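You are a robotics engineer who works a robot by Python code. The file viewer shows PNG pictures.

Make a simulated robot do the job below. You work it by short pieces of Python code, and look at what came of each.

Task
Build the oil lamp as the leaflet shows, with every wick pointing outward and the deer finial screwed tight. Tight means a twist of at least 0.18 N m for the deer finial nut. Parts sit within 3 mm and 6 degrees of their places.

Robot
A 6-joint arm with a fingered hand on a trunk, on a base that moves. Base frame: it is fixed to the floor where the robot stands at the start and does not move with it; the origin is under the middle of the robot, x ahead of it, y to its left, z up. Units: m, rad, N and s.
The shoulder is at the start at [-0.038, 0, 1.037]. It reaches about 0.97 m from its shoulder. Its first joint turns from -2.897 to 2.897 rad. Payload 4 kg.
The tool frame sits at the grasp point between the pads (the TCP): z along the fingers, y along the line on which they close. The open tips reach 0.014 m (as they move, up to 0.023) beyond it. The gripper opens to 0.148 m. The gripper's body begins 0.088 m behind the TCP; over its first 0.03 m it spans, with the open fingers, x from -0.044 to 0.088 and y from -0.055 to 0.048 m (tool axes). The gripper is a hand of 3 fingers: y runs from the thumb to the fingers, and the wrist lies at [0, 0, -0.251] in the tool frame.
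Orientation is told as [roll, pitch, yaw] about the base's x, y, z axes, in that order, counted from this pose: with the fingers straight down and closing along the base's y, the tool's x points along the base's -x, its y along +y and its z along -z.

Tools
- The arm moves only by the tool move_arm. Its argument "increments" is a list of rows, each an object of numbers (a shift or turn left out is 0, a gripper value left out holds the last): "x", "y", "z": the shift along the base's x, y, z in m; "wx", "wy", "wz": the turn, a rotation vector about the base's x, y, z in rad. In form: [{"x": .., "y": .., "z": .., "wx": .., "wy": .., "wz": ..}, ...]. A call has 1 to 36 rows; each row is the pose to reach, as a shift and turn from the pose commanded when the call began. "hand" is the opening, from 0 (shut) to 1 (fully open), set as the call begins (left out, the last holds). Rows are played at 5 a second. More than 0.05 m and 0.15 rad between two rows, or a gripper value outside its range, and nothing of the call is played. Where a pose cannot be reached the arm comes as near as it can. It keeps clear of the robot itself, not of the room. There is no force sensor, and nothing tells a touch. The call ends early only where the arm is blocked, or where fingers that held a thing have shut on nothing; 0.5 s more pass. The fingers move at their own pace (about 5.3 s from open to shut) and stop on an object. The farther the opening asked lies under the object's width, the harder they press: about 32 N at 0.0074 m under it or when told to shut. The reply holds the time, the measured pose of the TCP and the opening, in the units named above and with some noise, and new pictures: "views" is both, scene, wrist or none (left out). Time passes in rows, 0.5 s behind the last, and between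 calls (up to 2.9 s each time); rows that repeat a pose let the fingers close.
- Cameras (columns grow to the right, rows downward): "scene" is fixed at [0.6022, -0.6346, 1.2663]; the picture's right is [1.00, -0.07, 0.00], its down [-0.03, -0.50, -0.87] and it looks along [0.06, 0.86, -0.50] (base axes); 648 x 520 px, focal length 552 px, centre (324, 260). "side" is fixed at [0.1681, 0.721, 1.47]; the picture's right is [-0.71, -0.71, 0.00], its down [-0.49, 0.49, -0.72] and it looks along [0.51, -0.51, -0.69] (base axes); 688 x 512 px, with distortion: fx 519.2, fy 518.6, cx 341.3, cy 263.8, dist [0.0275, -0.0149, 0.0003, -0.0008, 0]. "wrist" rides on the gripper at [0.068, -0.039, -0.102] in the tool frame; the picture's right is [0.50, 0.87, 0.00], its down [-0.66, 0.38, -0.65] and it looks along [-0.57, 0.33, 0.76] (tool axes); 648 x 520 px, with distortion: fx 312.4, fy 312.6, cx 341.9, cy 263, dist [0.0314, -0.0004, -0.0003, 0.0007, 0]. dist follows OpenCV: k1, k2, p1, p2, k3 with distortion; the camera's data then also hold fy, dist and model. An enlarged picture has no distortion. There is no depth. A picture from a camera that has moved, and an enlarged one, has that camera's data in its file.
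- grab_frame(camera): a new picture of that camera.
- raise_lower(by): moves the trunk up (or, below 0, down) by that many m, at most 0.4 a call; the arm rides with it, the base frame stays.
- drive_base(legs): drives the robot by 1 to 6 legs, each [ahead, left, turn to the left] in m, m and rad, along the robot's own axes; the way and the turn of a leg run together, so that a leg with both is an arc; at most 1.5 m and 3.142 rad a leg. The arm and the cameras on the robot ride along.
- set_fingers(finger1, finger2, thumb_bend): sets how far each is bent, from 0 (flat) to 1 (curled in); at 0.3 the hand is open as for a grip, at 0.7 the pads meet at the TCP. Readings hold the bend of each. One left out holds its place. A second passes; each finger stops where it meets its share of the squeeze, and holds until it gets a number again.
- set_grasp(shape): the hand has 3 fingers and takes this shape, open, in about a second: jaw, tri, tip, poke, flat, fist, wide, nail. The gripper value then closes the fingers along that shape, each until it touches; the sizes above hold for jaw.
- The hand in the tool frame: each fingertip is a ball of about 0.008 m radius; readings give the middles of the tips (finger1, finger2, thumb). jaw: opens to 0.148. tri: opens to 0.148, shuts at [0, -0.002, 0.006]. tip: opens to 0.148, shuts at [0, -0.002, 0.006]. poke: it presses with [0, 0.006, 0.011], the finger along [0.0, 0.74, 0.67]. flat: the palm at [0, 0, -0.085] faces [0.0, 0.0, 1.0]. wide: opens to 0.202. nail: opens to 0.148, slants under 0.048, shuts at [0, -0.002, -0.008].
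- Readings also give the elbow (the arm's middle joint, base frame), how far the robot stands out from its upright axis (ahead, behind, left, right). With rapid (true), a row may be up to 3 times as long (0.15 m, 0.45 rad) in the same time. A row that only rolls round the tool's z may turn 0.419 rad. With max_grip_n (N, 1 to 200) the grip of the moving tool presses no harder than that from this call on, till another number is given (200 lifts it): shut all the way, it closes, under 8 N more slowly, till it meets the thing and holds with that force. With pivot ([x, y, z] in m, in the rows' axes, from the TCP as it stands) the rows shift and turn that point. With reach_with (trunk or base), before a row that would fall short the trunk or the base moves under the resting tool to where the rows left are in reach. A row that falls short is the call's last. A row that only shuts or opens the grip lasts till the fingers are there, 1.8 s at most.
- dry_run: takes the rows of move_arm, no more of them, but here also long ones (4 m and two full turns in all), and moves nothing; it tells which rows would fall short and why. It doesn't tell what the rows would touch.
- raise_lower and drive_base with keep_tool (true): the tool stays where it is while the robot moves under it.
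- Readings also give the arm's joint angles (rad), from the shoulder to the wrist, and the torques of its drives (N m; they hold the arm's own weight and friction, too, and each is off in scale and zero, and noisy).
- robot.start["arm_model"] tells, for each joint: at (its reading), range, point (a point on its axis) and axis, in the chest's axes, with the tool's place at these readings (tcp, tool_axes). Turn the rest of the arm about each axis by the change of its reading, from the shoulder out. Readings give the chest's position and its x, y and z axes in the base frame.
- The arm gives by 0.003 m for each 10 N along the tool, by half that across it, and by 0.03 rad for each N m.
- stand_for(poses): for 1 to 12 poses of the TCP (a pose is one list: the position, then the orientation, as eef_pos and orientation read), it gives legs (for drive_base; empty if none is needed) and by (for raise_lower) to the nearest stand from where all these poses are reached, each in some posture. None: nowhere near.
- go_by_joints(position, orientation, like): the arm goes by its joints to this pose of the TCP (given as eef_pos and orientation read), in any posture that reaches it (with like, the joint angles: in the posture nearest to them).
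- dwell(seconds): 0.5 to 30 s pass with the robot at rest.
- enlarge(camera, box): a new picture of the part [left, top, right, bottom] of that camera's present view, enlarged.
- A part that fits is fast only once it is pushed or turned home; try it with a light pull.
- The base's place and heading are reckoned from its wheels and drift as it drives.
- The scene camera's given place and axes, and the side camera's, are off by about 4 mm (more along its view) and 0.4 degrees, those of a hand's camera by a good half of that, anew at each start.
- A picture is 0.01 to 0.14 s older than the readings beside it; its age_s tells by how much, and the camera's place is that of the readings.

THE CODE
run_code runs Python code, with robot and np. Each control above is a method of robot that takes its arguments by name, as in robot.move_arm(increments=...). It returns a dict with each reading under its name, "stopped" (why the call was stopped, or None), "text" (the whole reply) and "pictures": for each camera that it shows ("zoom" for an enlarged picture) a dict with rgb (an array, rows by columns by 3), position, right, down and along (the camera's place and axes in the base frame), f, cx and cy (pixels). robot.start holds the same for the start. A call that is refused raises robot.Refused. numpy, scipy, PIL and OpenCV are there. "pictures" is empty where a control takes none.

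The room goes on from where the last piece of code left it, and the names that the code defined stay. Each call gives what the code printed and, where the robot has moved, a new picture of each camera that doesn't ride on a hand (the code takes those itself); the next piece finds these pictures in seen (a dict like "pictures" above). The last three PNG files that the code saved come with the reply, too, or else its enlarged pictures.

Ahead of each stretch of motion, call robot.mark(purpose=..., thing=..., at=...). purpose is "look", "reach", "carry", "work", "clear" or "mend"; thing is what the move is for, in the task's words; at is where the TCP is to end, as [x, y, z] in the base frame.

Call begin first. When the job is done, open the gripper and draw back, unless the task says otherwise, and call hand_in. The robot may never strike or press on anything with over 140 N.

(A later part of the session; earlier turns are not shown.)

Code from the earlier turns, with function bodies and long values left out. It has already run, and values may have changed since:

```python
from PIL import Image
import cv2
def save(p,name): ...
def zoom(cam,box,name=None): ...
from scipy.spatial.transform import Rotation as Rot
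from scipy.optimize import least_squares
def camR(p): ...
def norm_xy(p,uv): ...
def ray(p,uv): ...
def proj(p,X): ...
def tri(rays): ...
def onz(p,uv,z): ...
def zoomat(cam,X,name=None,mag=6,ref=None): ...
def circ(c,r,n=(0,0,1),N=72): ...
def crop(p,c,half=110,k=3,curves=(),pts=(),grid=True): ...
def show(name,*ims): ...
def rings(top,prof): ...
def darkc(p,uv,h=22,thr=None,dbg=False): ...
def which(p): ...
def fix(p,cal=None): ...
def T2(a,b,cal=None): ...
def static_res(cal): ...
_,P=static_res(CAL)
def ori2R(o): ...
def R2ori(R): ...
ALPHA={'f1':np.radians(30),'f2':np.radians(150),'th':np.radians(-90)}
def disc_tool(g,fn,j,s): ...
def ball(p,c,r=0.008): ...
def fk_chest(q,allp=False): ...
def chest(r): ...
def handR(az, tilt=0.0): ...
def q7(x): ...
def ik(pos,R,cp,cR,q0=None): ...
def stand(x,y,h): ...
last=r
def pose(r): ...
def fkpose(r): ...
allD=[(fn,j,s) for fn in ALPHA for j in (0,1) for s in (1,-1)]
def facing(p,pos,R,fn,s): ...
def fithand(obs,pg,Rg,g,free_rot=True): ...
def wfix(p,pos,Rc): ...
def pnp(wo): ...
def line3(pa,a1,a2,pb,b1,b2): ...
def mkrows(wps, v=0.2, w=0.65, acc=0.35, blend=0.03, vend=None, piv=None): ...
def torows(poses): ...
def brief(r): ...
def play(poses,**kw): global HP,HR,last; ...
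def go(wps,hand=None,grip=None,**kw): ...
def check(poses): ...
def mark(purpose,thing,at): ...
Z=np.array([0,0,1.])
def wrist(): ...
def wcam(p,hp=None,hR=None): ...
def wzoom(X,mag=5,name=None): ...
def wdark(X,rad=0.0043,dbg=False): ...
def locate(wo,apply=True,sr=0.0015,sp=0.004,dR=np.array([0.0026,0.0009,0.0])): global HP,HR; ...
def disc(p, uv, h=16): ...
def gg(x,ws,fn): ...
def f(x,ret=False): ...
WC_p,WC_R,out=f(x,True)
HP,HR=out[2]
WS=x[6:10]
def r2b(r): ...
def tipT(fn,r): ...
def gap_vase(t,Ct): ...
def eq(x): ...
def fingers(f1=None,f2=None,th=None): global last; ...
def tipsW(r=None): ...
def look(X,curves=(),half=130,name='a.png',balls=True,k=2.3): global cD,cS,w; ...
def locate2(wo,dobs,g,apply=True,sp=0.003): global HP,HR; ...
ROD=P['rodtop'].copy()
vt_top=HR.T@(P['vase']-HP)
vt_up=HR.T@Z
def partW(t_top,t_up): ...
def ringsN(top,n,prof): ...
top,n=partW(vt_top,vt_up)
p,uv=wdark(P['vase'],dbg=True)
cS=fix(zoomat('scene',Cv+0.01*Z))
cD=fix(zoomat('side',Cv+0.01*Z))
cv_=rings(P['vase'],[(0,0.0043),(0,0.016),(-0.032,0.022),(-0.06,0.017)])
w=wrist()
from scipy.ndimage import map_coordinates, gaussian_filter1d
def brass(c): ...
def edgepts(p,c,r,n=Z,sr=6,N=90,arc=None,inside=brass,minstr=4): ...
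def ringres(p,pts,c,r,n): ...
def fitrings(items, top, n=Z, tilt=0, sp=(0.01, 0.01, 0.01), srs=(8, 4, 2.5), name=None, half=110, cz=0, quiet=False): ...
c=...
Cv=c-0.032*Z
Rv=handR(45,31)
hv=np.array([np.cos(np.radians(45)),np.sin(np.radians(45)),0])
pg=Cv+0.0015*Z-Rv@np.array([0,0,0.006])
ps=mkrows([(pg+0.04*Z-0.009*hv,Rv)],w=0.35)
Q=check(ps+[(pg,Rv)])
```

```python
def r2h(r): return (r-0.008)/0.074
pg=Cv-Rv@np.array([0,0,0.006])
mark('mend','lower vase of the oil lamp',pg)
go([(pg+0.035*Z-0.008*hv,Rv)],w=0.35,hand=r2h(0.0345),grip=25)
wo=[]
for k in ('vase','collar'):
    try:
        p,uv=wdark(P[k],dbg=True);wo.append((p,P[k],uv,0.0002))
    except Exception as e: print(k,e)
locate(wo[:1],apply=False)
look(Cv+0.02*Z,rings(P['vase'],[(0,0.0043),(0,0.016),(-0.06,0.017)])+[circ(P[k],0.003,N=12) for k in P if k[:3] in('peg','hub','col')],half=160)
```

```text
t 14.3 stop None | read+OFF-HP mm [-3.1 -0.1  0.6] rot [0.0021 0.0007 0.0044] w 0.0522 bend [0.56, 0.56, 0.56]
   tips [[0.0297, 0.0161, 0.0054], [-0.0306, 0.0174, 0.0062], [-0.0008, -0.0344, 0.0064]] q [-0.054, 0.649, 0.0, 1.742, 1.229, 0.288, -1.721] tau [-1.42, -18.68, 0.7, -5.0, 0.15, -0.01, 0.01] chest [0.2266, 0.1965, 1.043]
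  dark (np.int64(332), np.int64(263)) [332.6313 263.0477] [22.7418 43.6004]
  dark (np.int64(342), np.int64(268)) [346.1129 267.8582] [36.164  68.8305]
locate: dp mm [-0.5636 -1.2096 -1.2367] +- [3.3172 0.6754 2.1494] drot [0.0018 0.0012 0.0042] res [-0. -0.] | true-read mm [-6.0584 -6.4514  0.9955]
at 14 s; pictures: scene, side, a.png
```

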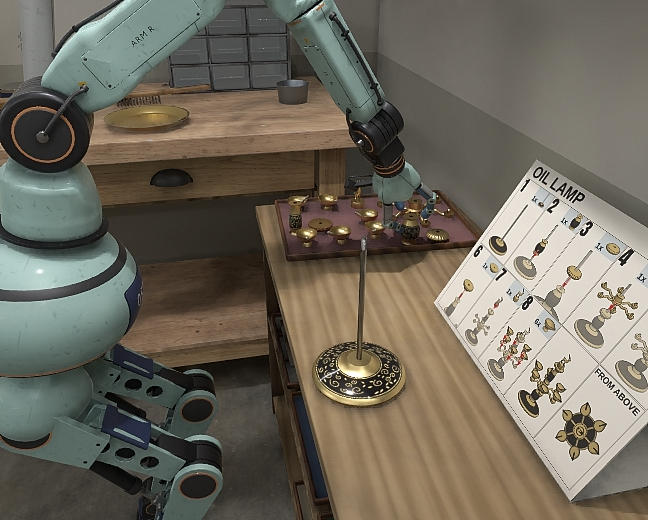

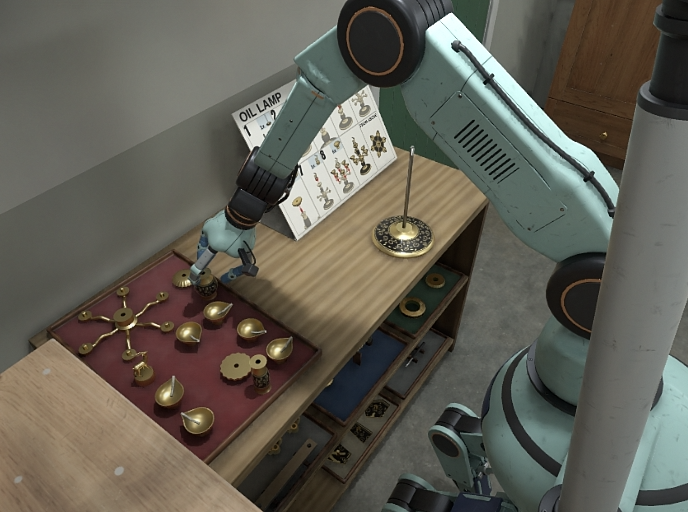

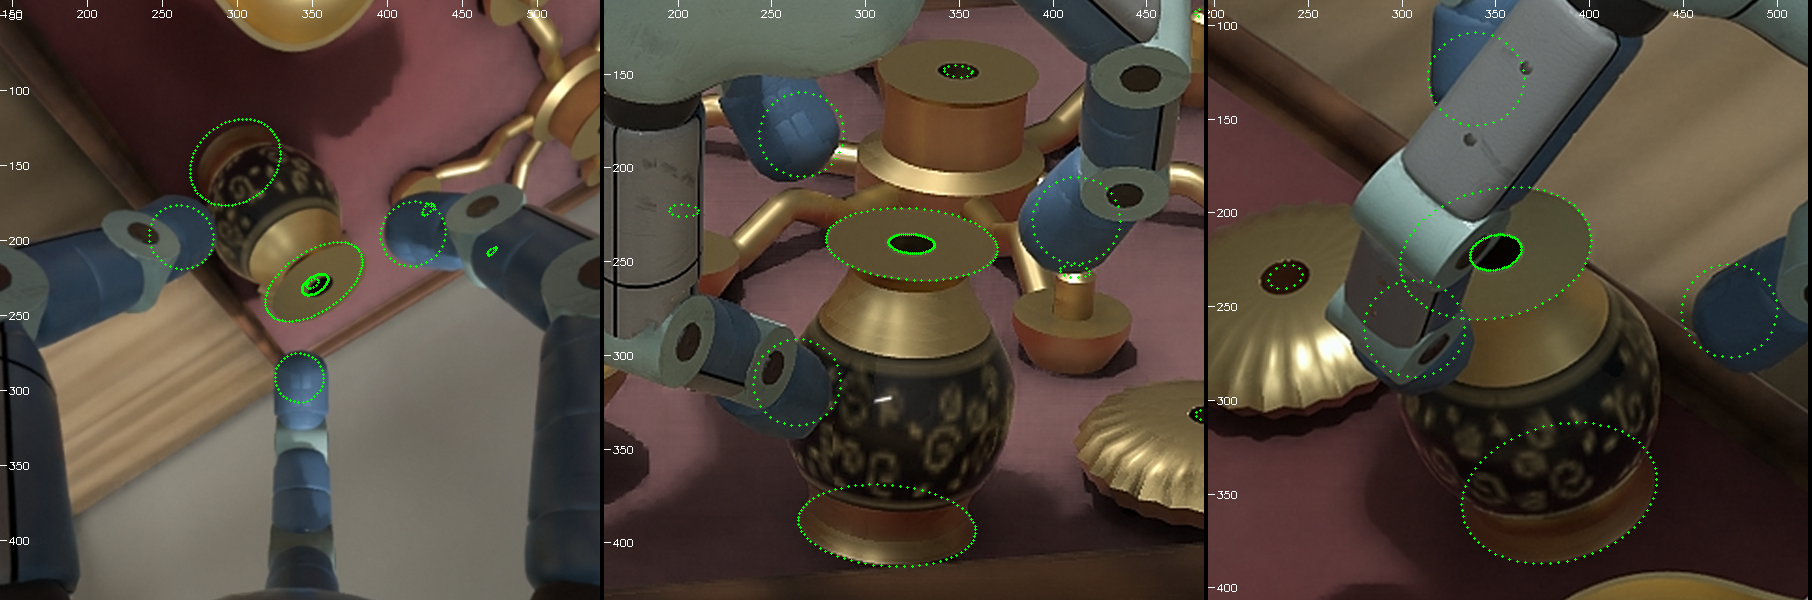

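```python
JT={'f':[(0.082,.0662,-.0464,.0777,-.0145),(0.0398,.0605,-.0436,.0536,-.0104)],'th':[(0.082,.0659,-.0458,.0783,-.0143),(0.0398,.0628,-.044,.0474,-.0138)]}
def jguess(fn,r):
    t=np.array(JT['th' if fn=='th' else 'f']);wt=1/(np.abs(t[:,0]-r)+0.004)**1.5
    return np.array([np.polyval(np.polyfit(t[:,0],t[:,i],1,w=wt),r) for i in range(1,5)])
def teal(im):
    im=cv2.GaussianBlur(im.astype(np.float32),(0,0),0.8);R_,G_,B_=im[...,0],im[...,1],im[...,2]
    return ((G_>R_*1.04)&(G_>B_*0.95)&(G_>40)).astype(np.float32)
def finddisc(p,X,nrm,j,srch):
    rd=(0.0035,0.003)[j];T=teal(p['rgb']);uv=proj(p,X)[0]
    ins=np.vstack([proj(p,circ(X,rd*a,nrm,10)) for a in (0.3,0.75)]);ou=np.vstack([proj(p,circ(X,rd*a,nrm,20)) for a in (1.4,1.9)])
    d=np.mgrid[-srch:srch+1,-srch:srch+1].reshape(2,-1).T
    sm=lambda q:map_coordinates(T,[(q[None,:,1]+d[:,1:2]).ravel(),(q[None,:,0]+d[:,0:1]).ravel()],order=1).reshape(len(d),-1).mean(1)
    sc=sm(ou)-sm(ins);b=sc.max()
    if b<0.8: return None
    c=uv+d[sc>b-0.03].mean(0);h=int(np.abs(ins-uv).max()/0.75*1.35)+2
    u,v=int(round(c[0])),int(round(c[1]))
    if u-h<0 or v-h<0 or u+h+1>T.shape[1] or v+h+1>T.shape[0]: return None
    im=cv2.GaussianBlur(p['rgb'].astype(np.float32),(0,0),0.6);g=im[...,1]*2-im[...,0];k=4
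    val=lambda q:np.median(map_coordinates(g,[(q+c-uv)[:,1],(q+c-uv)[:,0]],order=1))
    s=cv2.resize(g[v-h:v+h+1,u-h:u+h+1],None,fx=k,fy=k,interpolation=cv2.INTER_LINEAR)
    n,lab=cv2.connectedComponents((s<0.5*(val(ins)+val(ou))).astype(np.uint8));m=(lab==lab[h*k+k//2,h*k+k//2])
    yy,xx=np.nonzero(m);c2=(np.array([xx.mean(),yy.mean()])+0.5)/k-0.5+[u-h,v-h]
    return c2 if np.linalg.norm(c2-c)<2 else c
def wristjoints():
    w0=wfix(robot.grab_frame(camera='wrist')['pictures']['wrist'],WC_p,WC_R);J={}
    for fn,sd,i in (('th',1,2),('f1',-1,0)):
        r=np.hypot(*last['fingertips'][i][:2]);g=jguess(fn,r);a=ALPHA[fn];t=np.array([-np.sin(a),np.cos(a),0])*sd;ok=0
        for j in (0,1):
            wj=WS[j];X=np.array([g[2*j]*np.cos(a),g[2*j]*np.sin(a),g[2*j+1]])+t*wj
            uv=finddisc(w0,X,t,j,22)
            if uv is None: continue
            o,d=ray(w0,uv);Y=o+d*((wj-o@t)/(d@t));g[2*j]=Y[0]*np.cos(a)+Y[1]*np.sin(a);g[2*j+1]=Y[2];ok+=1
        if ok==2: JT['th' if fn=='th' else 'f'].append((r,*g))
        J[fn]=g;J[fn+'ok']=ok
    J['f2']=J['f1']+jguess('f2',np.hypot(*last['fingertips'][1][:2]))-jguess('f1',np.hypot(*last['fingertips'][0][:2]));J['f2ok']=0
    return J
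def autoloc(wo=(),apply=False,sp=0.003):
    global HP,HR,TP,TR
    J=wristjoints();Rr=Rot.from_rotvec([-0.0003,0.0005,-0.0002]).as_matrix()@ori2R(last['orientation']);ob=[]
    for cam in ('scene','side'):
        p=fix(zoomat(cam,HP+HR@[0,0,-0.025]))
        for fn,j,sd in allD:
            a=ALPHA[fn];t=np.array([-np.sin(a),np.cos(a),0])*sd;g=J[fn];Xt=np.array([g[2*j]*np.cos(a),g[2*j]*np.sin(a),g[2*j+1]])+t*WS[j]
            X=HP+Rr@Xt
            if facing(p,X,Rr,fn,sd)<0.33: continue
            uv=finddisc(p,X,Rr@t,j,18)
            if uv is not None: ob.append((p,Xt,uv,0.0002 if J[fn+'ok']==2 else 0.0004,cam[1]+fn+str(j)))
    def f(x):
        R=Rot.from_rotvec(x[3:]).as_matrix()@Rr;res=[]
        for p,X,uv,sig in wo:
            q=wcam(p,HP+x[:3],R);res+=list((proj(q,X)[0]-uv)/q['f']*((X-q['position'])@q['along'])/sig)
        for p,Xt,uv,sig,_ in ob: res+=list((proj(p,HP+x[:3]+R@Xt)[0]-uv)/p['f']*((HP-p['position'])@p['along'])/sig)
        return np.r_[res,x[3:]/0.001,x[:3]/sp]
    s=least_squares(f,np.zeros(6),x_scale=0.001,loss='soft_l1',f_scale=2);TR=Rot.from_rotvec(s.x[3:]).as_matrix()@Rr;TP=HP+s.x[:3];cov=np.linalg.inv(s.jac.T@s.jac)
    print('autoloc dp',np.round(s.x[:3]*1000,2),'+-',np.round(np.sqrt(np.diag(cov))[:3]*1000,2),'drot',Rot.from_matrix(TR@HR.T).as_rotvec(),[o[4] for o in ob],'maxres',np.round(np.abs(s.fun).max(),1),'| true-read',np.round((TP-last['eef_pos'])*1000,1))
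    if apply: HP=TP.copy()
    return TP,TR
autoloc(wo[:1]);print(JT)
def nopic(): Image.fromarray(np.zeros((8,8,3),np.uint8)).save('a.png')
nopic()
```

```text
autoloc dp [-2.42 -1.4  -0.04] +- [0.13 0.14 0.14] drot [0.0014 0.0013 0.0045] ['cf20', 'cf21', 'cth0', 'cth1', 'if20', 'if21', 'ith1'] maxres 4.2 | true-read [-7.9 -6.6  2.2]
{'f': [(0.082, 0.0662, -0.0464, 0.0777, -0.0145), (0.0398, 0.0605, -0.0436, 0.0536, -0.0104)], 'th': [(0.082, 0.0659, -0.0458, 0.0783, -0.0143), (0.0398, 0.0628, -0.044, 0.0474, -0.0138), (np.float64(0.03440930106817051), np.float64(0.05920766213139628), np.float64(-0.04230155115055137), np.float64(0.042344158127142935), np.float64(-0.013000664736741191))]}
at 14 s; pictures: a.png
```

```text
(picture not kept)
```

```python
HP=HP+0.75*(TP-HP);OFF=np.array([-0.0082,-0.006,0.0025])
go([(pg+0.010*Z-0.005*hv,None),(pg,None)],v=0.08,vend=0.12,blend=0.006)
autoloc()
look(Cv+0.01*Z,rings(P['vase'],[(0,0.0043),(0,0.016),(-0.06,0.017)]),half=140)
```

```text
t 15.6 stop None | read+OFF-HP mm [-0.3 -0.7  0.3] rot [0.0021 0.0008 0.0064] w 0.0522 bend [0.56, 0.56, 0.56]
   tips [[0.0297, 0.0161, 0.0054], [-0.0306, 0.0174, 0.0062], [-0.0008, -0.0344, 0.0064]] q [-0.063, 0.738, 0.0, 1.689, 1.346, 0.274, -1.838] tau [-1.31, -19.14, 0.71, -4.95, 0.19, 0.1, -0.01] chest [0.2266, 0.1965, 1.043]
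autoloc dp [-1.49 -0.56  0.39] +- [0.14 0.18 0.16] drot [0.0018 0.0012 0.0064] ['cf20', 'cf21', 'cth0', 'cth1', 'if21', 'ith1'] maxres 3.4 | true-read [-9.4 -5.8  2.6]
at 16 s; pictures: scene, side, a.png
```

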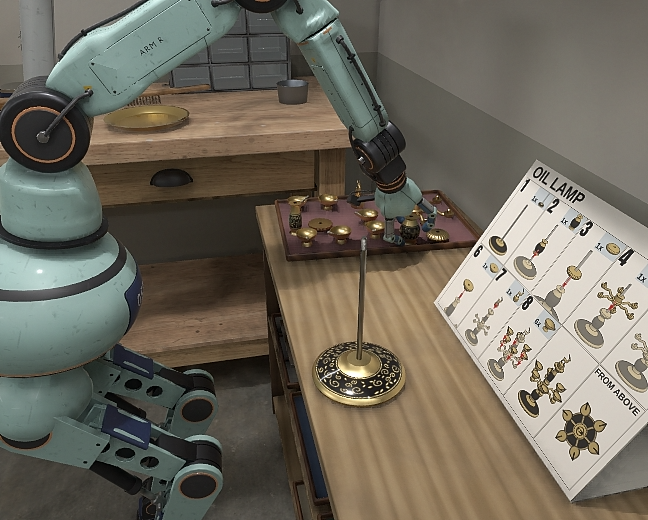

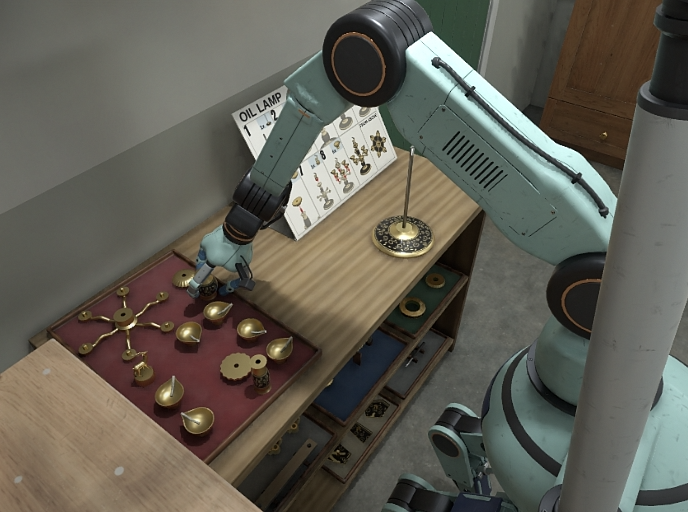

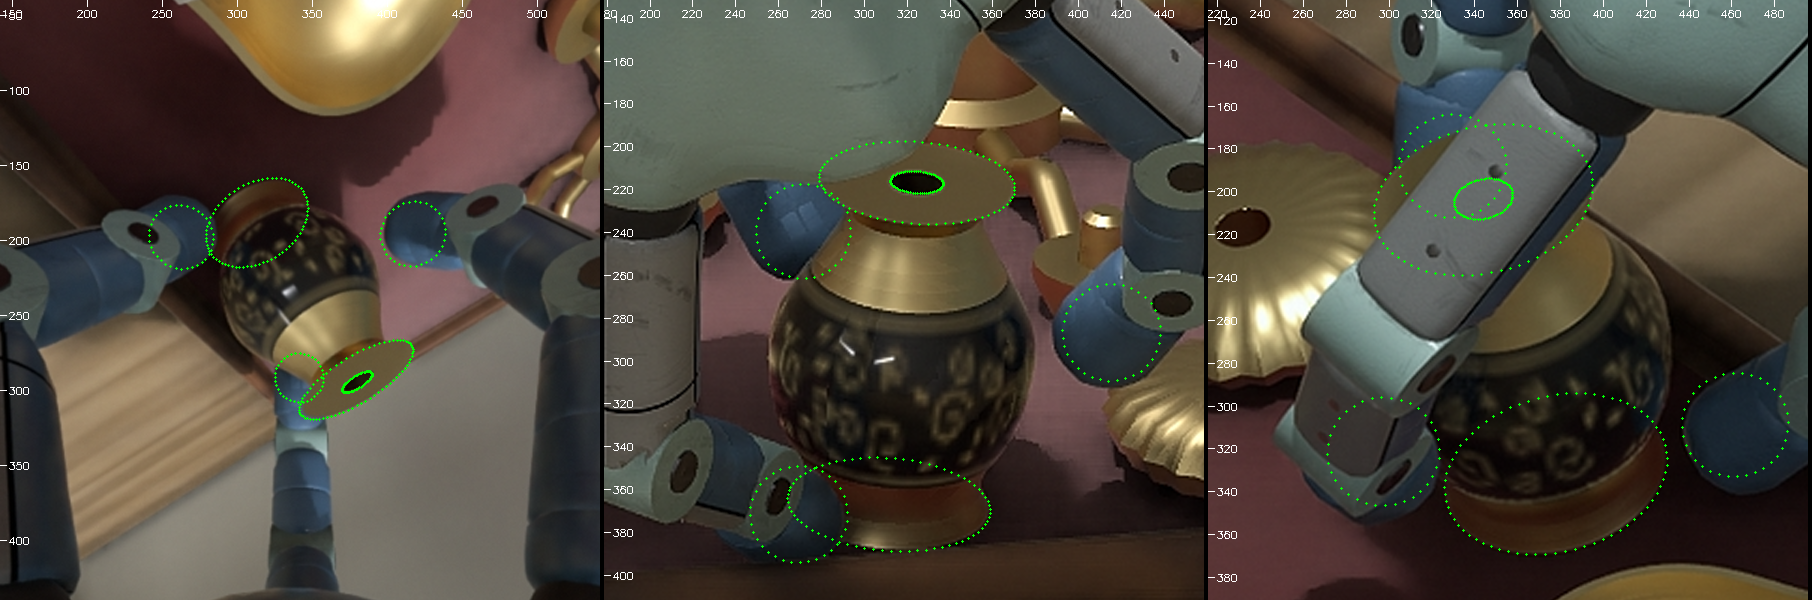

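```python
def grip(hand,n=None):
    k={} if n is None else {'max_grip_n':n}
    return play([(HP,HR)],hand=float(hand),**k)
grip(0,25)
print([round(float(np.hypot(*t[:2])),4) for t in last['fingertips']]);print(last['text'])
look(Cv+0.01*Z,rings(P['vase'],[(0,0.0043),(0,0.016),(-0.06,0.017)]),half=140)
```

```text
t 17.0 stop None | read+OFF-HP mm [-0.5 -1.1  0.4] rot [-0.0029  0.      0.0044] w 0.0389 bend [0.6, 0.6, 0.6]
   tips [[0.0227, 0.0127, 0.0051], [-0.0247, 0.0126, 0.0057], [0.0, -0.0255, 0.0049]] q [-0.063, 0.737, 0.0, 1.689, 1.344, 0.272, -1.836] tau [-1.81, -19.28, 0.65, -5.14, 0.11, 0.26, 0.09] chest [0.2265, 0.1964, 1.043]
[0.026, 0.0277, 0.0255]
time_s: 17.0
eef_pos: [0.8617, 0.4144, 0.7396]
orientation: [0.539, -0.002, -0.781]
gripper_width: 0.0389
shape: jaw
bend: [0.6, 0.6, 0.6]
fingertips: [[0.0227, 0.0127, 0.0051], [-0.0247, 0.0126, 0.0057], [0.0, -0.0255, 0.0049]]
joint angles: [-0.063, 0.737, 0.0, 1.689, 1.344, 0.272, -1.836]
joint torques: [-1.81, -19.28, 0.65, -5.14, 0.11, 0.26, 0.09]
elbow: [0.568, 0.2713, 1.2298]
joints allow a turn about the tool's z of: [4.887, -1.222]
trunk travel left (down, up): [-0.188, 0.129]
robot x, y, heading: [0.2945, 0.2066, 0.163]
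stands out: [0.64, 0.311, 0.331, 0.26]
chest position: [0.2265, 0.1964, 1.043]
chest axes: [[0.9695, 0.1627, -0.1831], [-0.1655, 0.9862, 0.0], [0.1806, 0.0303, 0.9831]]
at 17 s; pictures: scene, side, a.png
```

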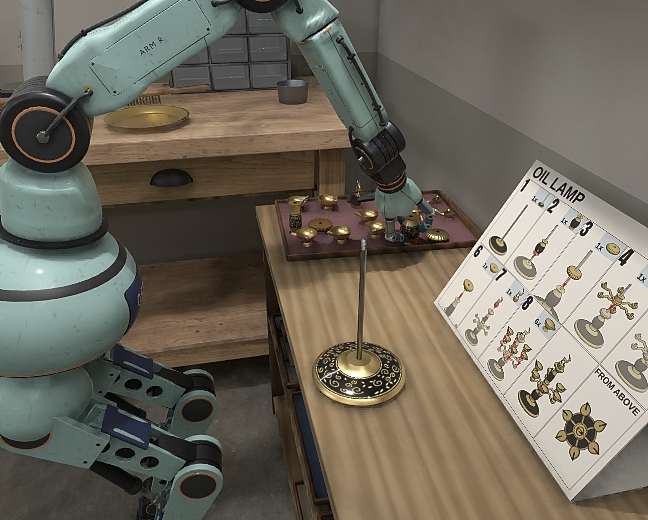

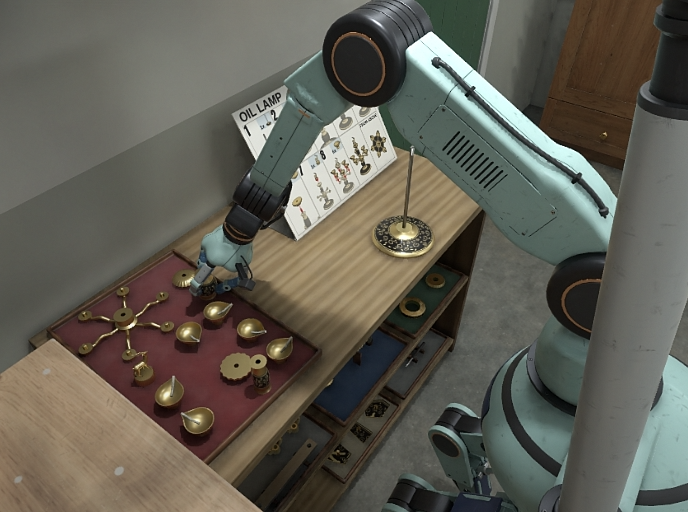

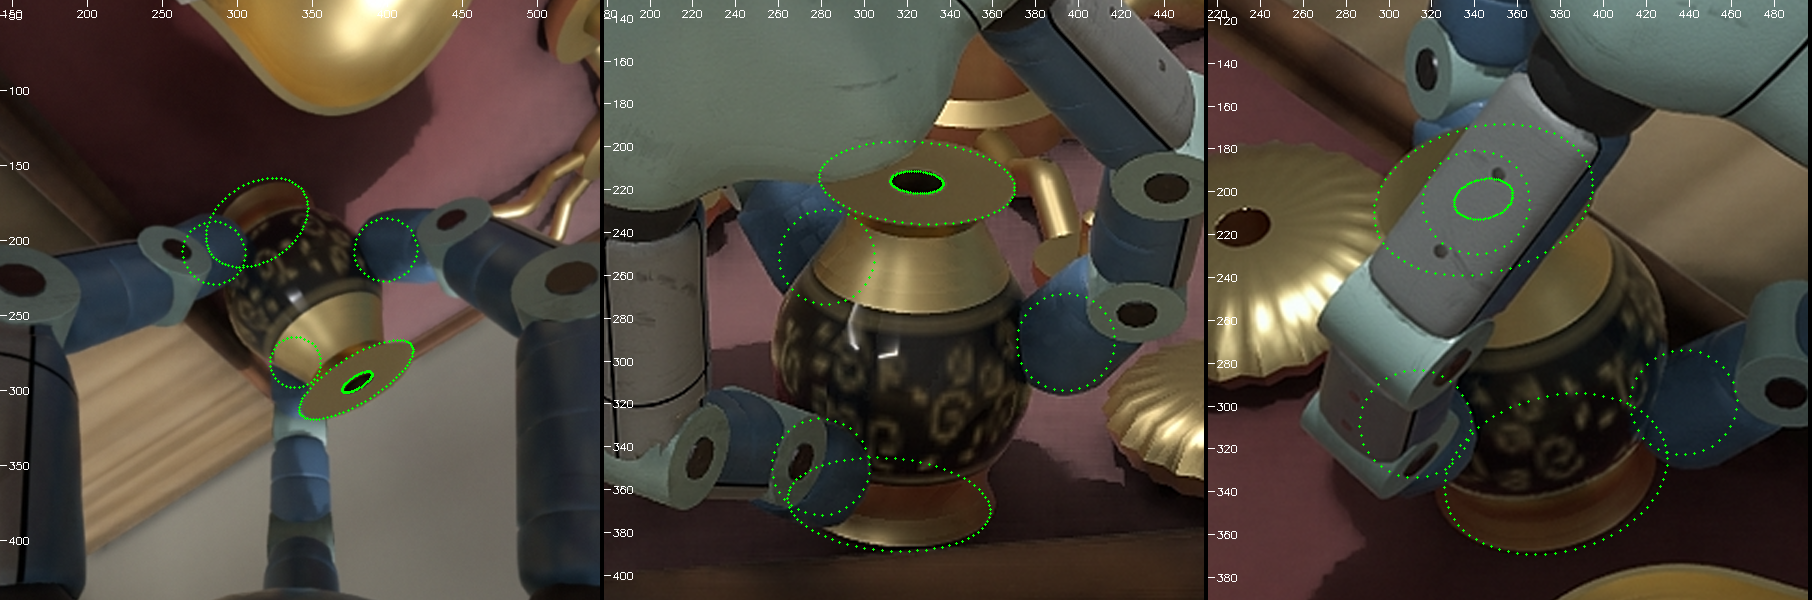

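```python
HP=TP.copy();HR=ori2R(last['orientation'])
vt_top=HR.T@(P['vase']-HP);vt_up=HR.T@Z
mark('carry','lower vase of the oil lamp',P['seat']+0.033*Z)
go([(HP+0.04*Z,None)],v=0.1,acc=0.15)
print([round(float(np.hypot(*t[:2])),4) for t in last['fingertips']])
top,n=partW(vt_top,vt_up)
look(top-0.03*Z,ringsN(top,n,[(0,0.0043),(0,0.016),(-0.06,0.017)]),half=130)
```

```text
t 18.7 stop None | read+OFF-HP mm [ 1.3  0.8 -0.1] rot [ 0.0014 -0.0028  0.001 ] w 0.0388 bend [0.6, 0.6, 0.6]
   tips [[0.0227, 0.0127, 0.0051], [-0.0224, 0.0143, 0.005], [0.0001, -0.0246, 0.0049]] q [-0.065, 0.654, 0.0, 1.707, 1.136, 0.293, -1.618] tau [-0.88, -20.04, 0.99, -5.98, 0.12, 0.22, 0.07] chest [0.2267, 0.1966, 1.043]
[0.026, 0.0266, 0.0246]
at 19 s; pictures: scene, side, a.png
```

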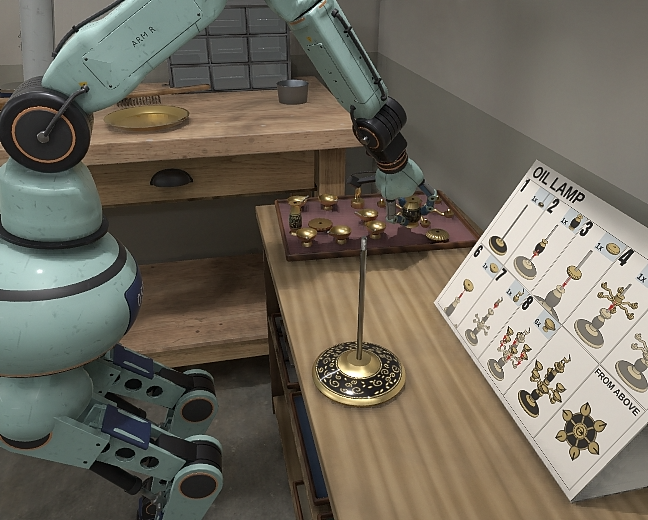

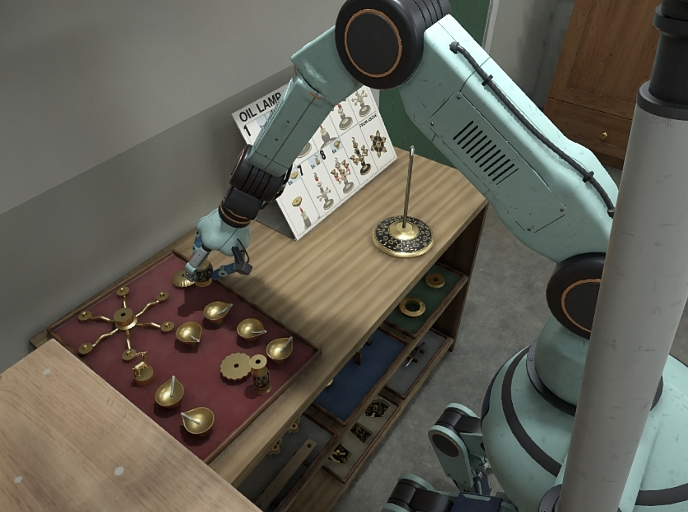

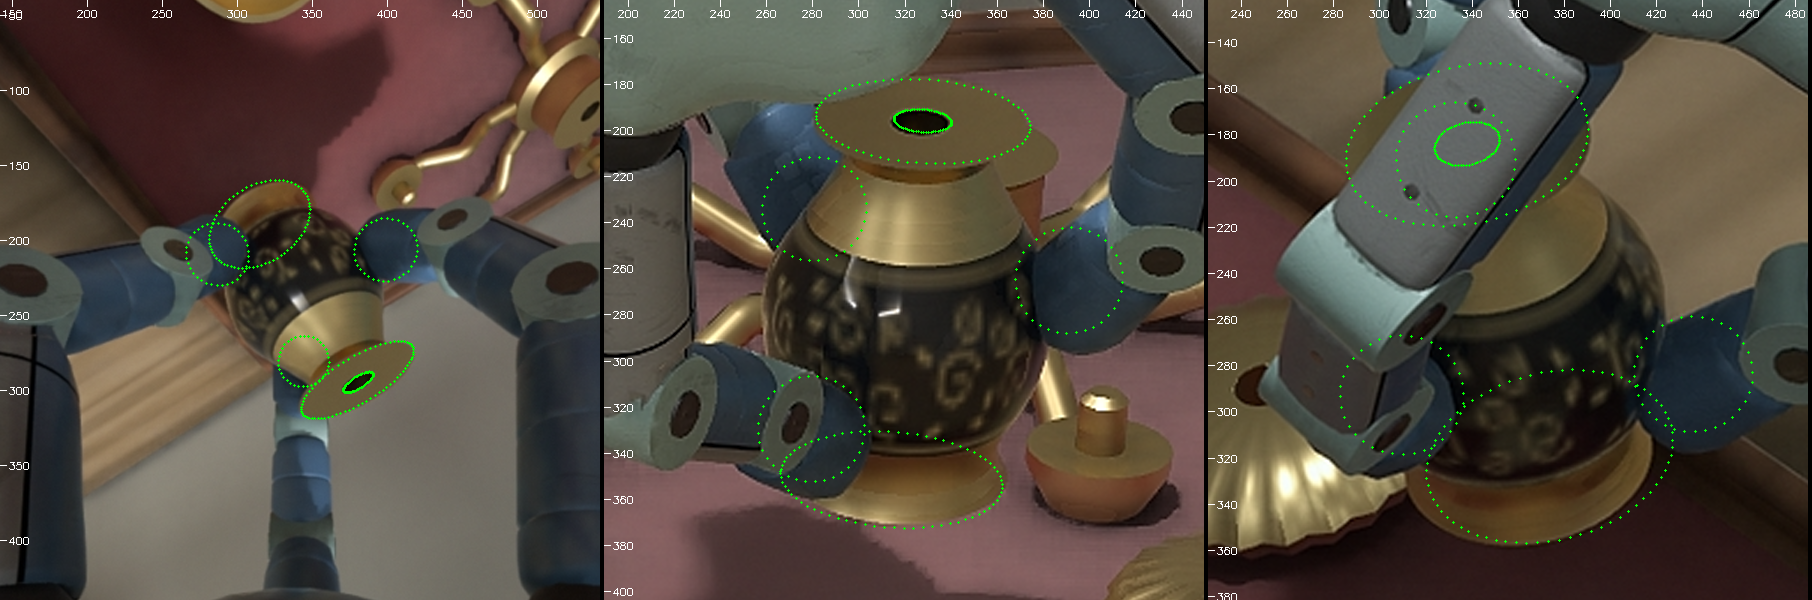

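```python
c,m=fitrings([(cS,0,0.016,None),(cS,-0.060,0.017,(0,1)),(cD,0,0.016,None),(cD,-0.060,0.017,(0,1))],top,n,tilt=0.1)
vt_top=HR.T@(c-HP);vt_up=HR.T@m
def upright(R,t_up,axis=Z):
    m=R@t_up;a=np.cross(m,axis);s=np.linalg.norm(a)
    return Rot.from_rotvec(a/max(s,1e-12)*np.arcsin(s)).as_matrix()@R
Rl=upright(Rot.from_euler('z',np.radians(0)).as_matrix()@HR,vt_up)
vt_bot=vt_top-0.060*vt_up
ph=ROD+0.008*Z-Rl@vt_bot
ps=mkrows([(HP+[-0.005,-0.015,0.09],Rl),(ph+[0.03,0.08,0.035],Rl),(ph+0.025*Z,Rl),(ph,Rl)],blend=0.06,vend=0.15,acc=0.25);check(ps)
play(ps)
def measure_held(t_top,t_up,rs,name='a.png',tilt=0.1,srs=(12,5,2.5),wr=()):
    global cS,cD
    top,n=partW(t_top,t_up);mid=top+n*np.mean([r[0] for r in rs])
    cS=fix(zoomat('scene',mid));cD=fix(zoomat('side',mid))
    return fitrings([(p,dz,r,arc) for p in (cS,cD) for dz,r,arc in rs],top,n,tilt=tilt,name=name,srs=srs)
VR=[(0,0.016,None),(-0.060,0.017,(0,1))]
c,m=measure_held(vt_top,vt_up,VR);print('bottom-rod mm',(c-0.06*m-ROD)*1000)
```

```text
fit [0.8557 0.4113 0.8086] d mm [-0.489  -0.3522  0.0384] axis [-0.0329 -0.0487  0.9983] inl [(61, 70), (34, 34), (20, 27), (44, 45)]
20 rows; qmin [-0.067   0.1088  1.7123  0.6379  0.2944 -1.9417  0.    ] qmax [ 0.8854  0.6406  1.9526  1.0919  1.0561 -1.1482  0.    ]
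t 23.0 stop None | read+OFF-HP mm [1.3 0.7 0.8] rot [ 0.0019 -0.0035  0.0006] w 0.0388 bend [0.6, 0.6, 0.6]
   tips [[0.0236, 0.0158, 0.0052], [-0.0225, 0.0145, 0.0046], [-0.0004, -0.0234, 0.0039]] q [0.881, 0.218, 0.0, 1.885, 0.756, 1.014, -1.939] tau [0.72, -13.46, 0.9, -6.6, 0.71, 0.22, 0.05] chest [0.2266, 0.1965, 1.043]
fit [0.6988 0.0043 1.0035] d mm [ 2.0576  3.0897 -0.3057] axis [-0.0055  0.012   0.9999] inl [(81, 84), (33, 38), (41, 42), (44, 45)]
bottom-rod mm [2.3846 2.3705 7.6995]
at 23 s; pictures: scene, side, a.png
```

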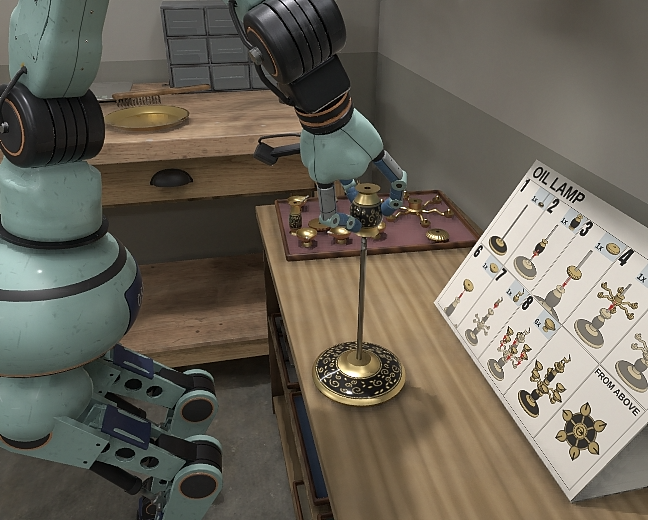

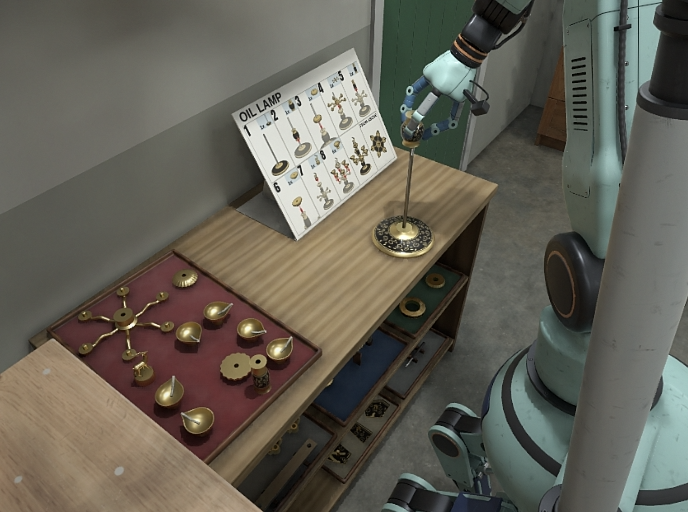

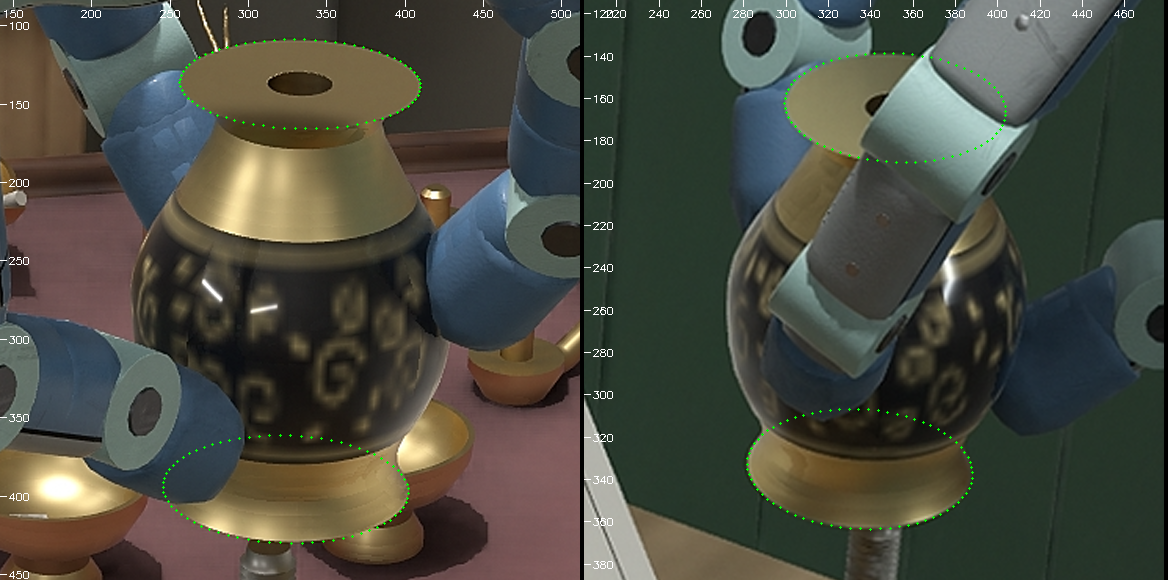

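```python
autoloc()
vt_top=HR.T@(c-TP);vt_up=HR.T@m;print(vt_top,vt_up,np.degrees(np.arctan2(vt_up[1],-vt_up[2])),'axis at palm',vt_top+vt_up*(-0.088-vt_top[2])/vt_up[2])
ax=[np.array([c+m*t+d for t in np.linspace(0,0.145,40)]) for d in (0.004*hv,-0.004*hv)]
box=np.array([TP+TR@[x,0.048,z] for x in np.linspace(-.044,.044,23) for z in (-0.088,-0.136)])
a=fix(zoomat('side',c+0.05*Z,mag=4));b=fix(zoomat('scene',c+0.05*Z,mag=3))
show('a.png',crop(a,c+0.05*Z,250,1.5,curves=ax+[box]),crop(b,c+0.05*Z,250,1.5,curves=ax+[box]))
```

```text
autoloc dp [ 1.74  2.44 -0.99] +- [0.11 0.17 0.11] drot [ 0.0017 -0.0027  0.0004] ['cf20', 'cf21', 'cth0', 'cth1', 'if20', 'if21', 'ith0', 'ith1'] maxres 11.8 | true-read [-7.8 -4.2  0.7]
[-0.0004  0.0179 -0.021 ] [-0.0006  0.467  -0.8843] 27.838706005284507 axis at palm [-0.0005  0.0533 -0.088 ]
at 23 s; pictures: a.png
```

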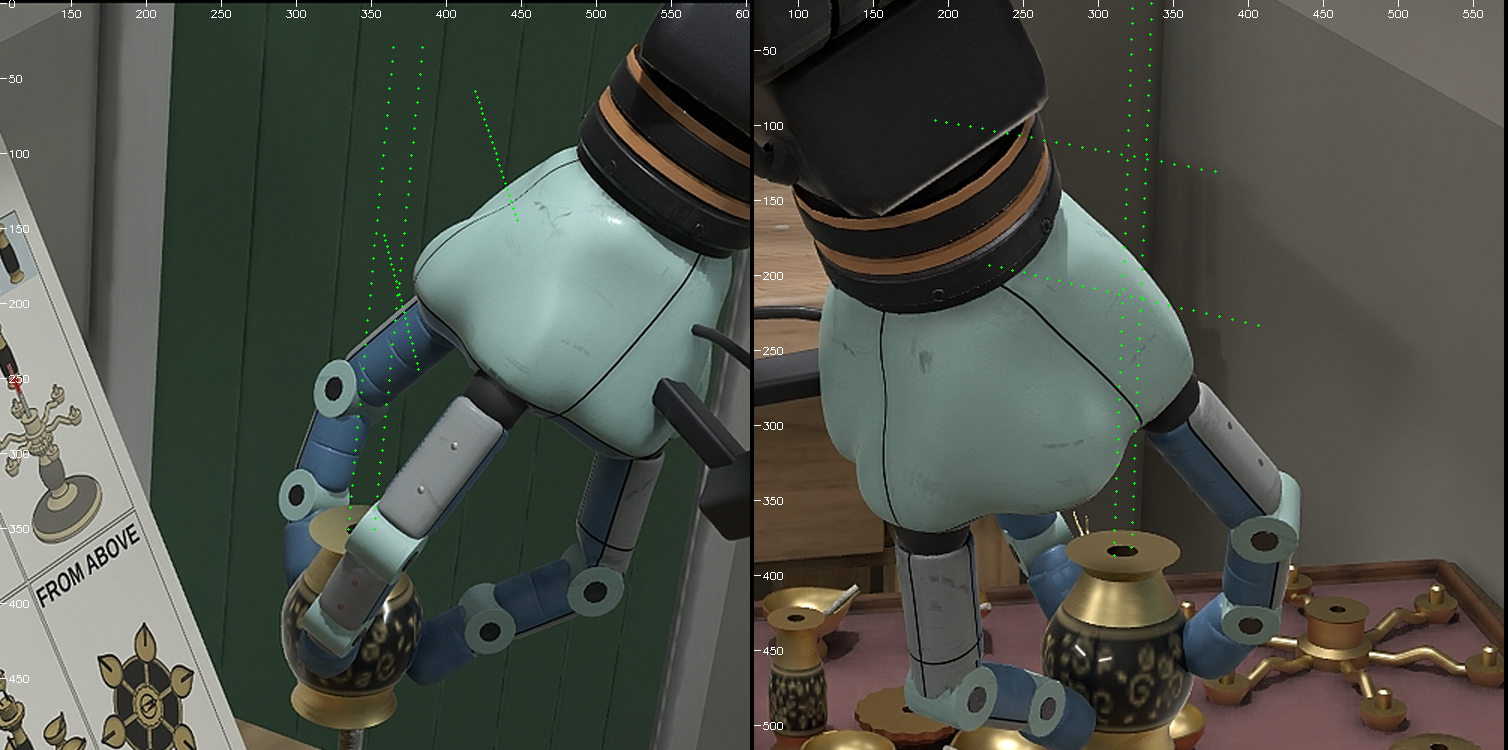

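```python
HP=TP.copy();OFF=np.array([-0.0078,-0.0042,0.0007])
def sethold(c,m):
    global t_top,t_up
    t_top=HR.T@(c-HP);t_up=HR.T@m
def place_pose(X,h,level=True):
    R=upright(HR,t_up) if level else HR
    return X-R@(t_top-h*t_up),R
sethold(c,m)
go([place_pose(ROD+0.002*Z,0.06)],v=0.04,acc=0.1)
c,m=measure_held(t_top,t_up,VR);print('bottom-rod mm',(c-0.06*m-ROD)*1000)
```

```text
t 24.0 stop None | read+OFF-HP mm [ 0.3 -0.6 -0.3] rot [-0.0009 -0.0082 -0.0004] w 0.0388 bend [0.6, 0.6, 0.6]
   tips [[0.0236, 0.0158, 0.0052], [-0.0225, 0.0145, 0.0046], [-0.0004, -0.0234, 0.0039]] q [0.89, 0.229, 0.0, 1.892, 0.768, 1.012, -1.96] tau [1.32, -13.66, 0.78, -6.51, 0.58, 0.39, 0.07] chest [0.2266, 0.1964, 1.043]
fit [0.6964 0.0022 0.9975] d mm [-0.3937  1.0103 -0.2614] axis [-0.0063  0.0032  1.    ] inl [(86, 88), (37, 38), (44, 44), (44, 45)]
bottom-rod mm [-0.0134  0.816   1.7401]
at 24 s; pictures: scene, side, a.png
```

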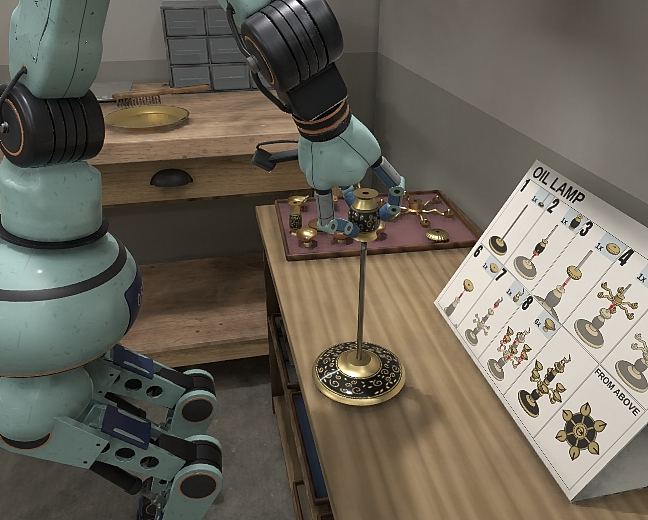

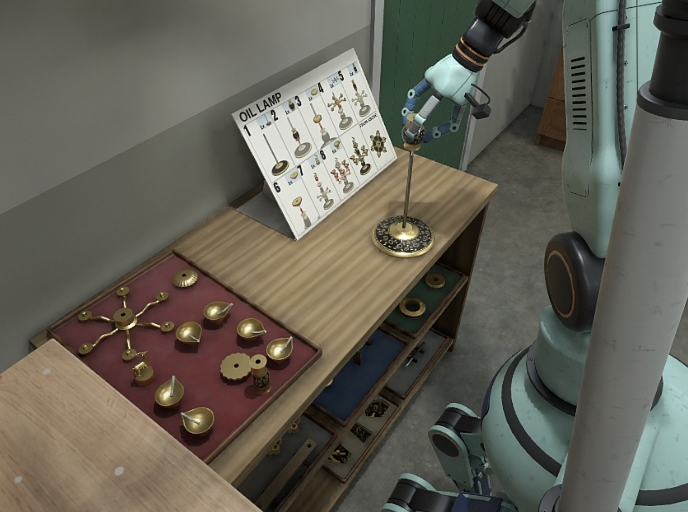

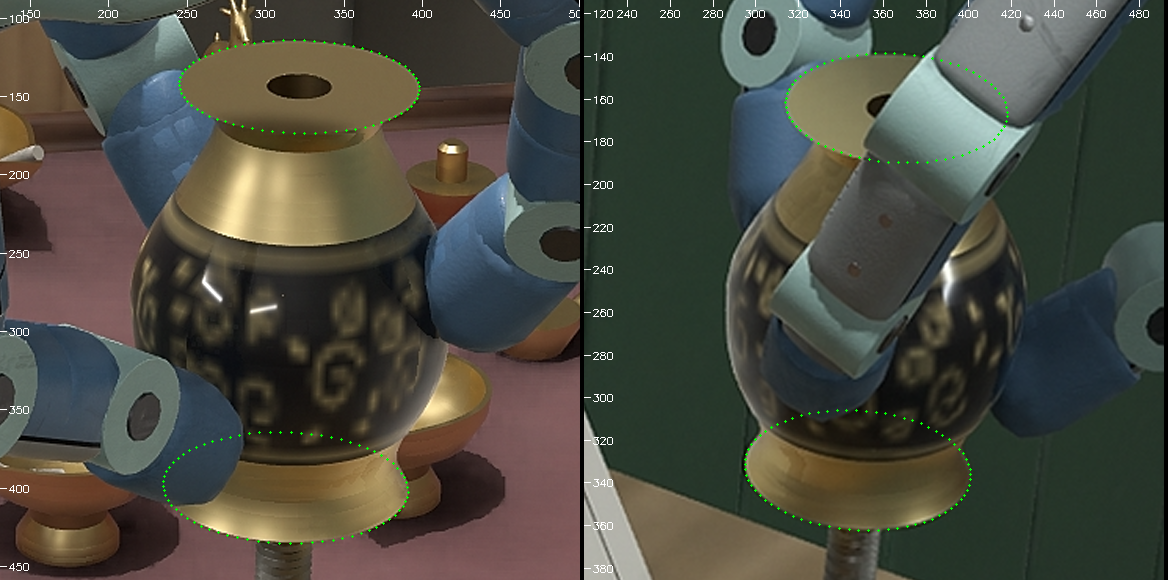

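```python
def basepos(quiet=True):
    a=fix(zoomat('scene',P['seat']));b=fix(zoomat('side',P['seat']))
    c,_=fitrings([(a,0,0.018,None),(b,0,0.018,None)],P['seat'],quiet=quiet);return c
B0=basepos(False)
sethold(c,m)
a,R_=place_pose(ROD,0.06)
play([(a+dz*Z,R_) for dz in (0.0012,0.0002,-0.0013,-0.0035,-0.007,-0.011,-0.015)])
c,m=measure_held(t_top,t_up,VR);print('bottom-rod mm',(c-0.06*m-ROD)*1000,'base',(basepos()-B0)*1000)
```

```text
fit [0.6967 0.0013 0.7333] d mm [-0.0539  0.0798  0.1075] axis [0. 0. 1.] inl [(83, 83), (81, 81)]
t 25.7 stop None | read+OFF-HP mm [ 0.2 -1.  -0.3] rot [ 0.0036 -0.0039  0.0016] w 0.0381 bend [0.6, 0.6, 0.6]
   tips [[0.0229, 0.0148, 0.0058], [-0.0225, 0.0145, 0.0046], [-0.0004, -0.0234, 0.0039]] q [0.887, 0.265, 0.0, 1.895, 0.78, 0.995, -1.981] tau [1.67, -14.36, 0.71, -6.64, 0.79, 0.11, 0.03] chest [0.2266, 0.1964, 1.043]
fit [0.6971 0.0005 0.9808] d mm [ 0.3661 -0.7037  0.0138] axis [-0.0015 -0.0067  1.    ] inl [(85, 86), (36, 36), (41, 41), (33, 43)]
bottom-rod mm [  0.4569  -0.3021 -14.9848] base [-0.0021  0.0033  0.005 ]
at 26 s; pictures: scene, side, a.png
```

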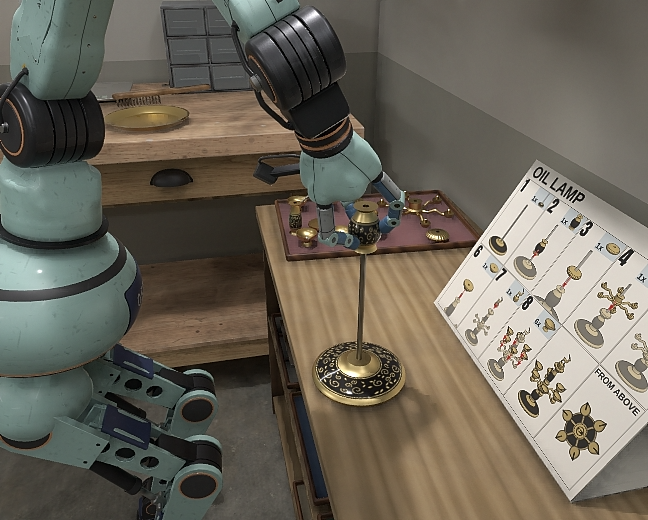

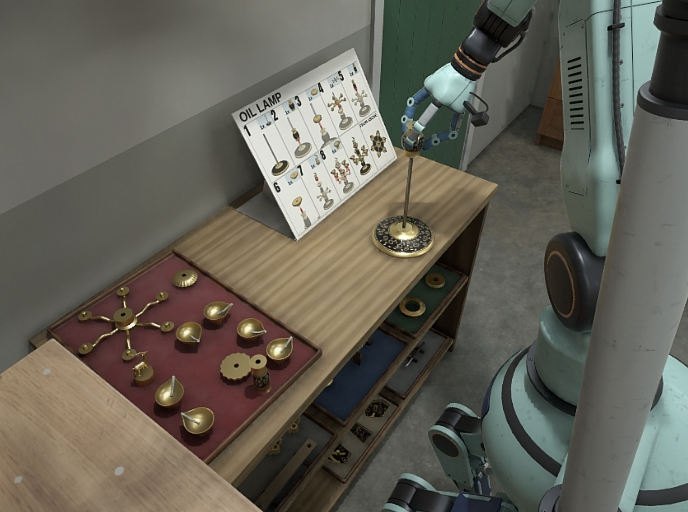

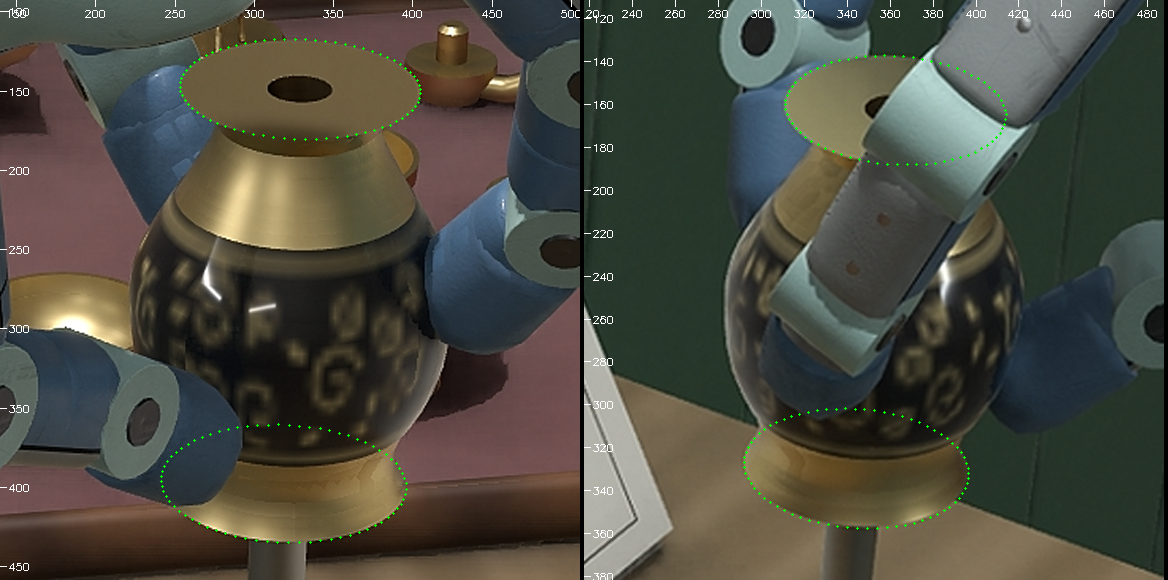

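```python
def halfhold(c,m,k=0.6):
    top,n=partW(t_top,t_up);mm=n+k*(m-n);sethold(top+k*(c-top),mm/np.linalg.norm(mm))
halfhold(c,m)
a,R_=place_pose(ROD,0.06)
go([(a-0.025*Z,R_),(a-0.125*Z,R_)],v=0.06,acc=0.12,blend=0.004)
c,m=measure_held(t_top,t_up,VR);print('bottom-rod mm',(c-0.06*m-ROD)*1000,'base',(basepos()-B0)*1000)
def rodview(name='b.png',half=90):
    a=fix(zoomat('scene',ROD));b=fix(zoomat('side',ROD));show(name,*[crop(p,ROD,half,270/half,curves=[circ(ROD,0.003,N=16)]) for p in (a,b)])
rodview()
```

```text
t 28.6 stop None | read+OFF-HP mm [ 0.6 -0.4  0.9] rot [ 0.0006 -0.0048 -0.0004] w 0.0378 bend [0.6, 0.6, 0.61]
   tips [[0.0222, 0.0162, 0.0063], [-0.0234, 0.0165, 0.0046], [-0.0004, -0.0221, 0.0042]] q [0.848, 0.452, 0.0, 1.972, 0.948, 0.794, -2.215] tau [0.73, -15.3, 0.8, -5.31, 0.57, 0.71, -0.02] chest [0.2266, 0.1964, 1.043]
fit [0.6966 0.0017 0.8726] d mm [-0.1123  0.4912  1.8321] axis [-0.005  -0.0044  1.    ] inl [(50, 52), (29, 29), (40, 41), (40, 41)]
bottom-rod mm [   0.185     0.7524 -123.1666] base [ 0.0187 -0.0132 -0.0029]
at 29 s; pictures: scene, side, a.png, b.png
```

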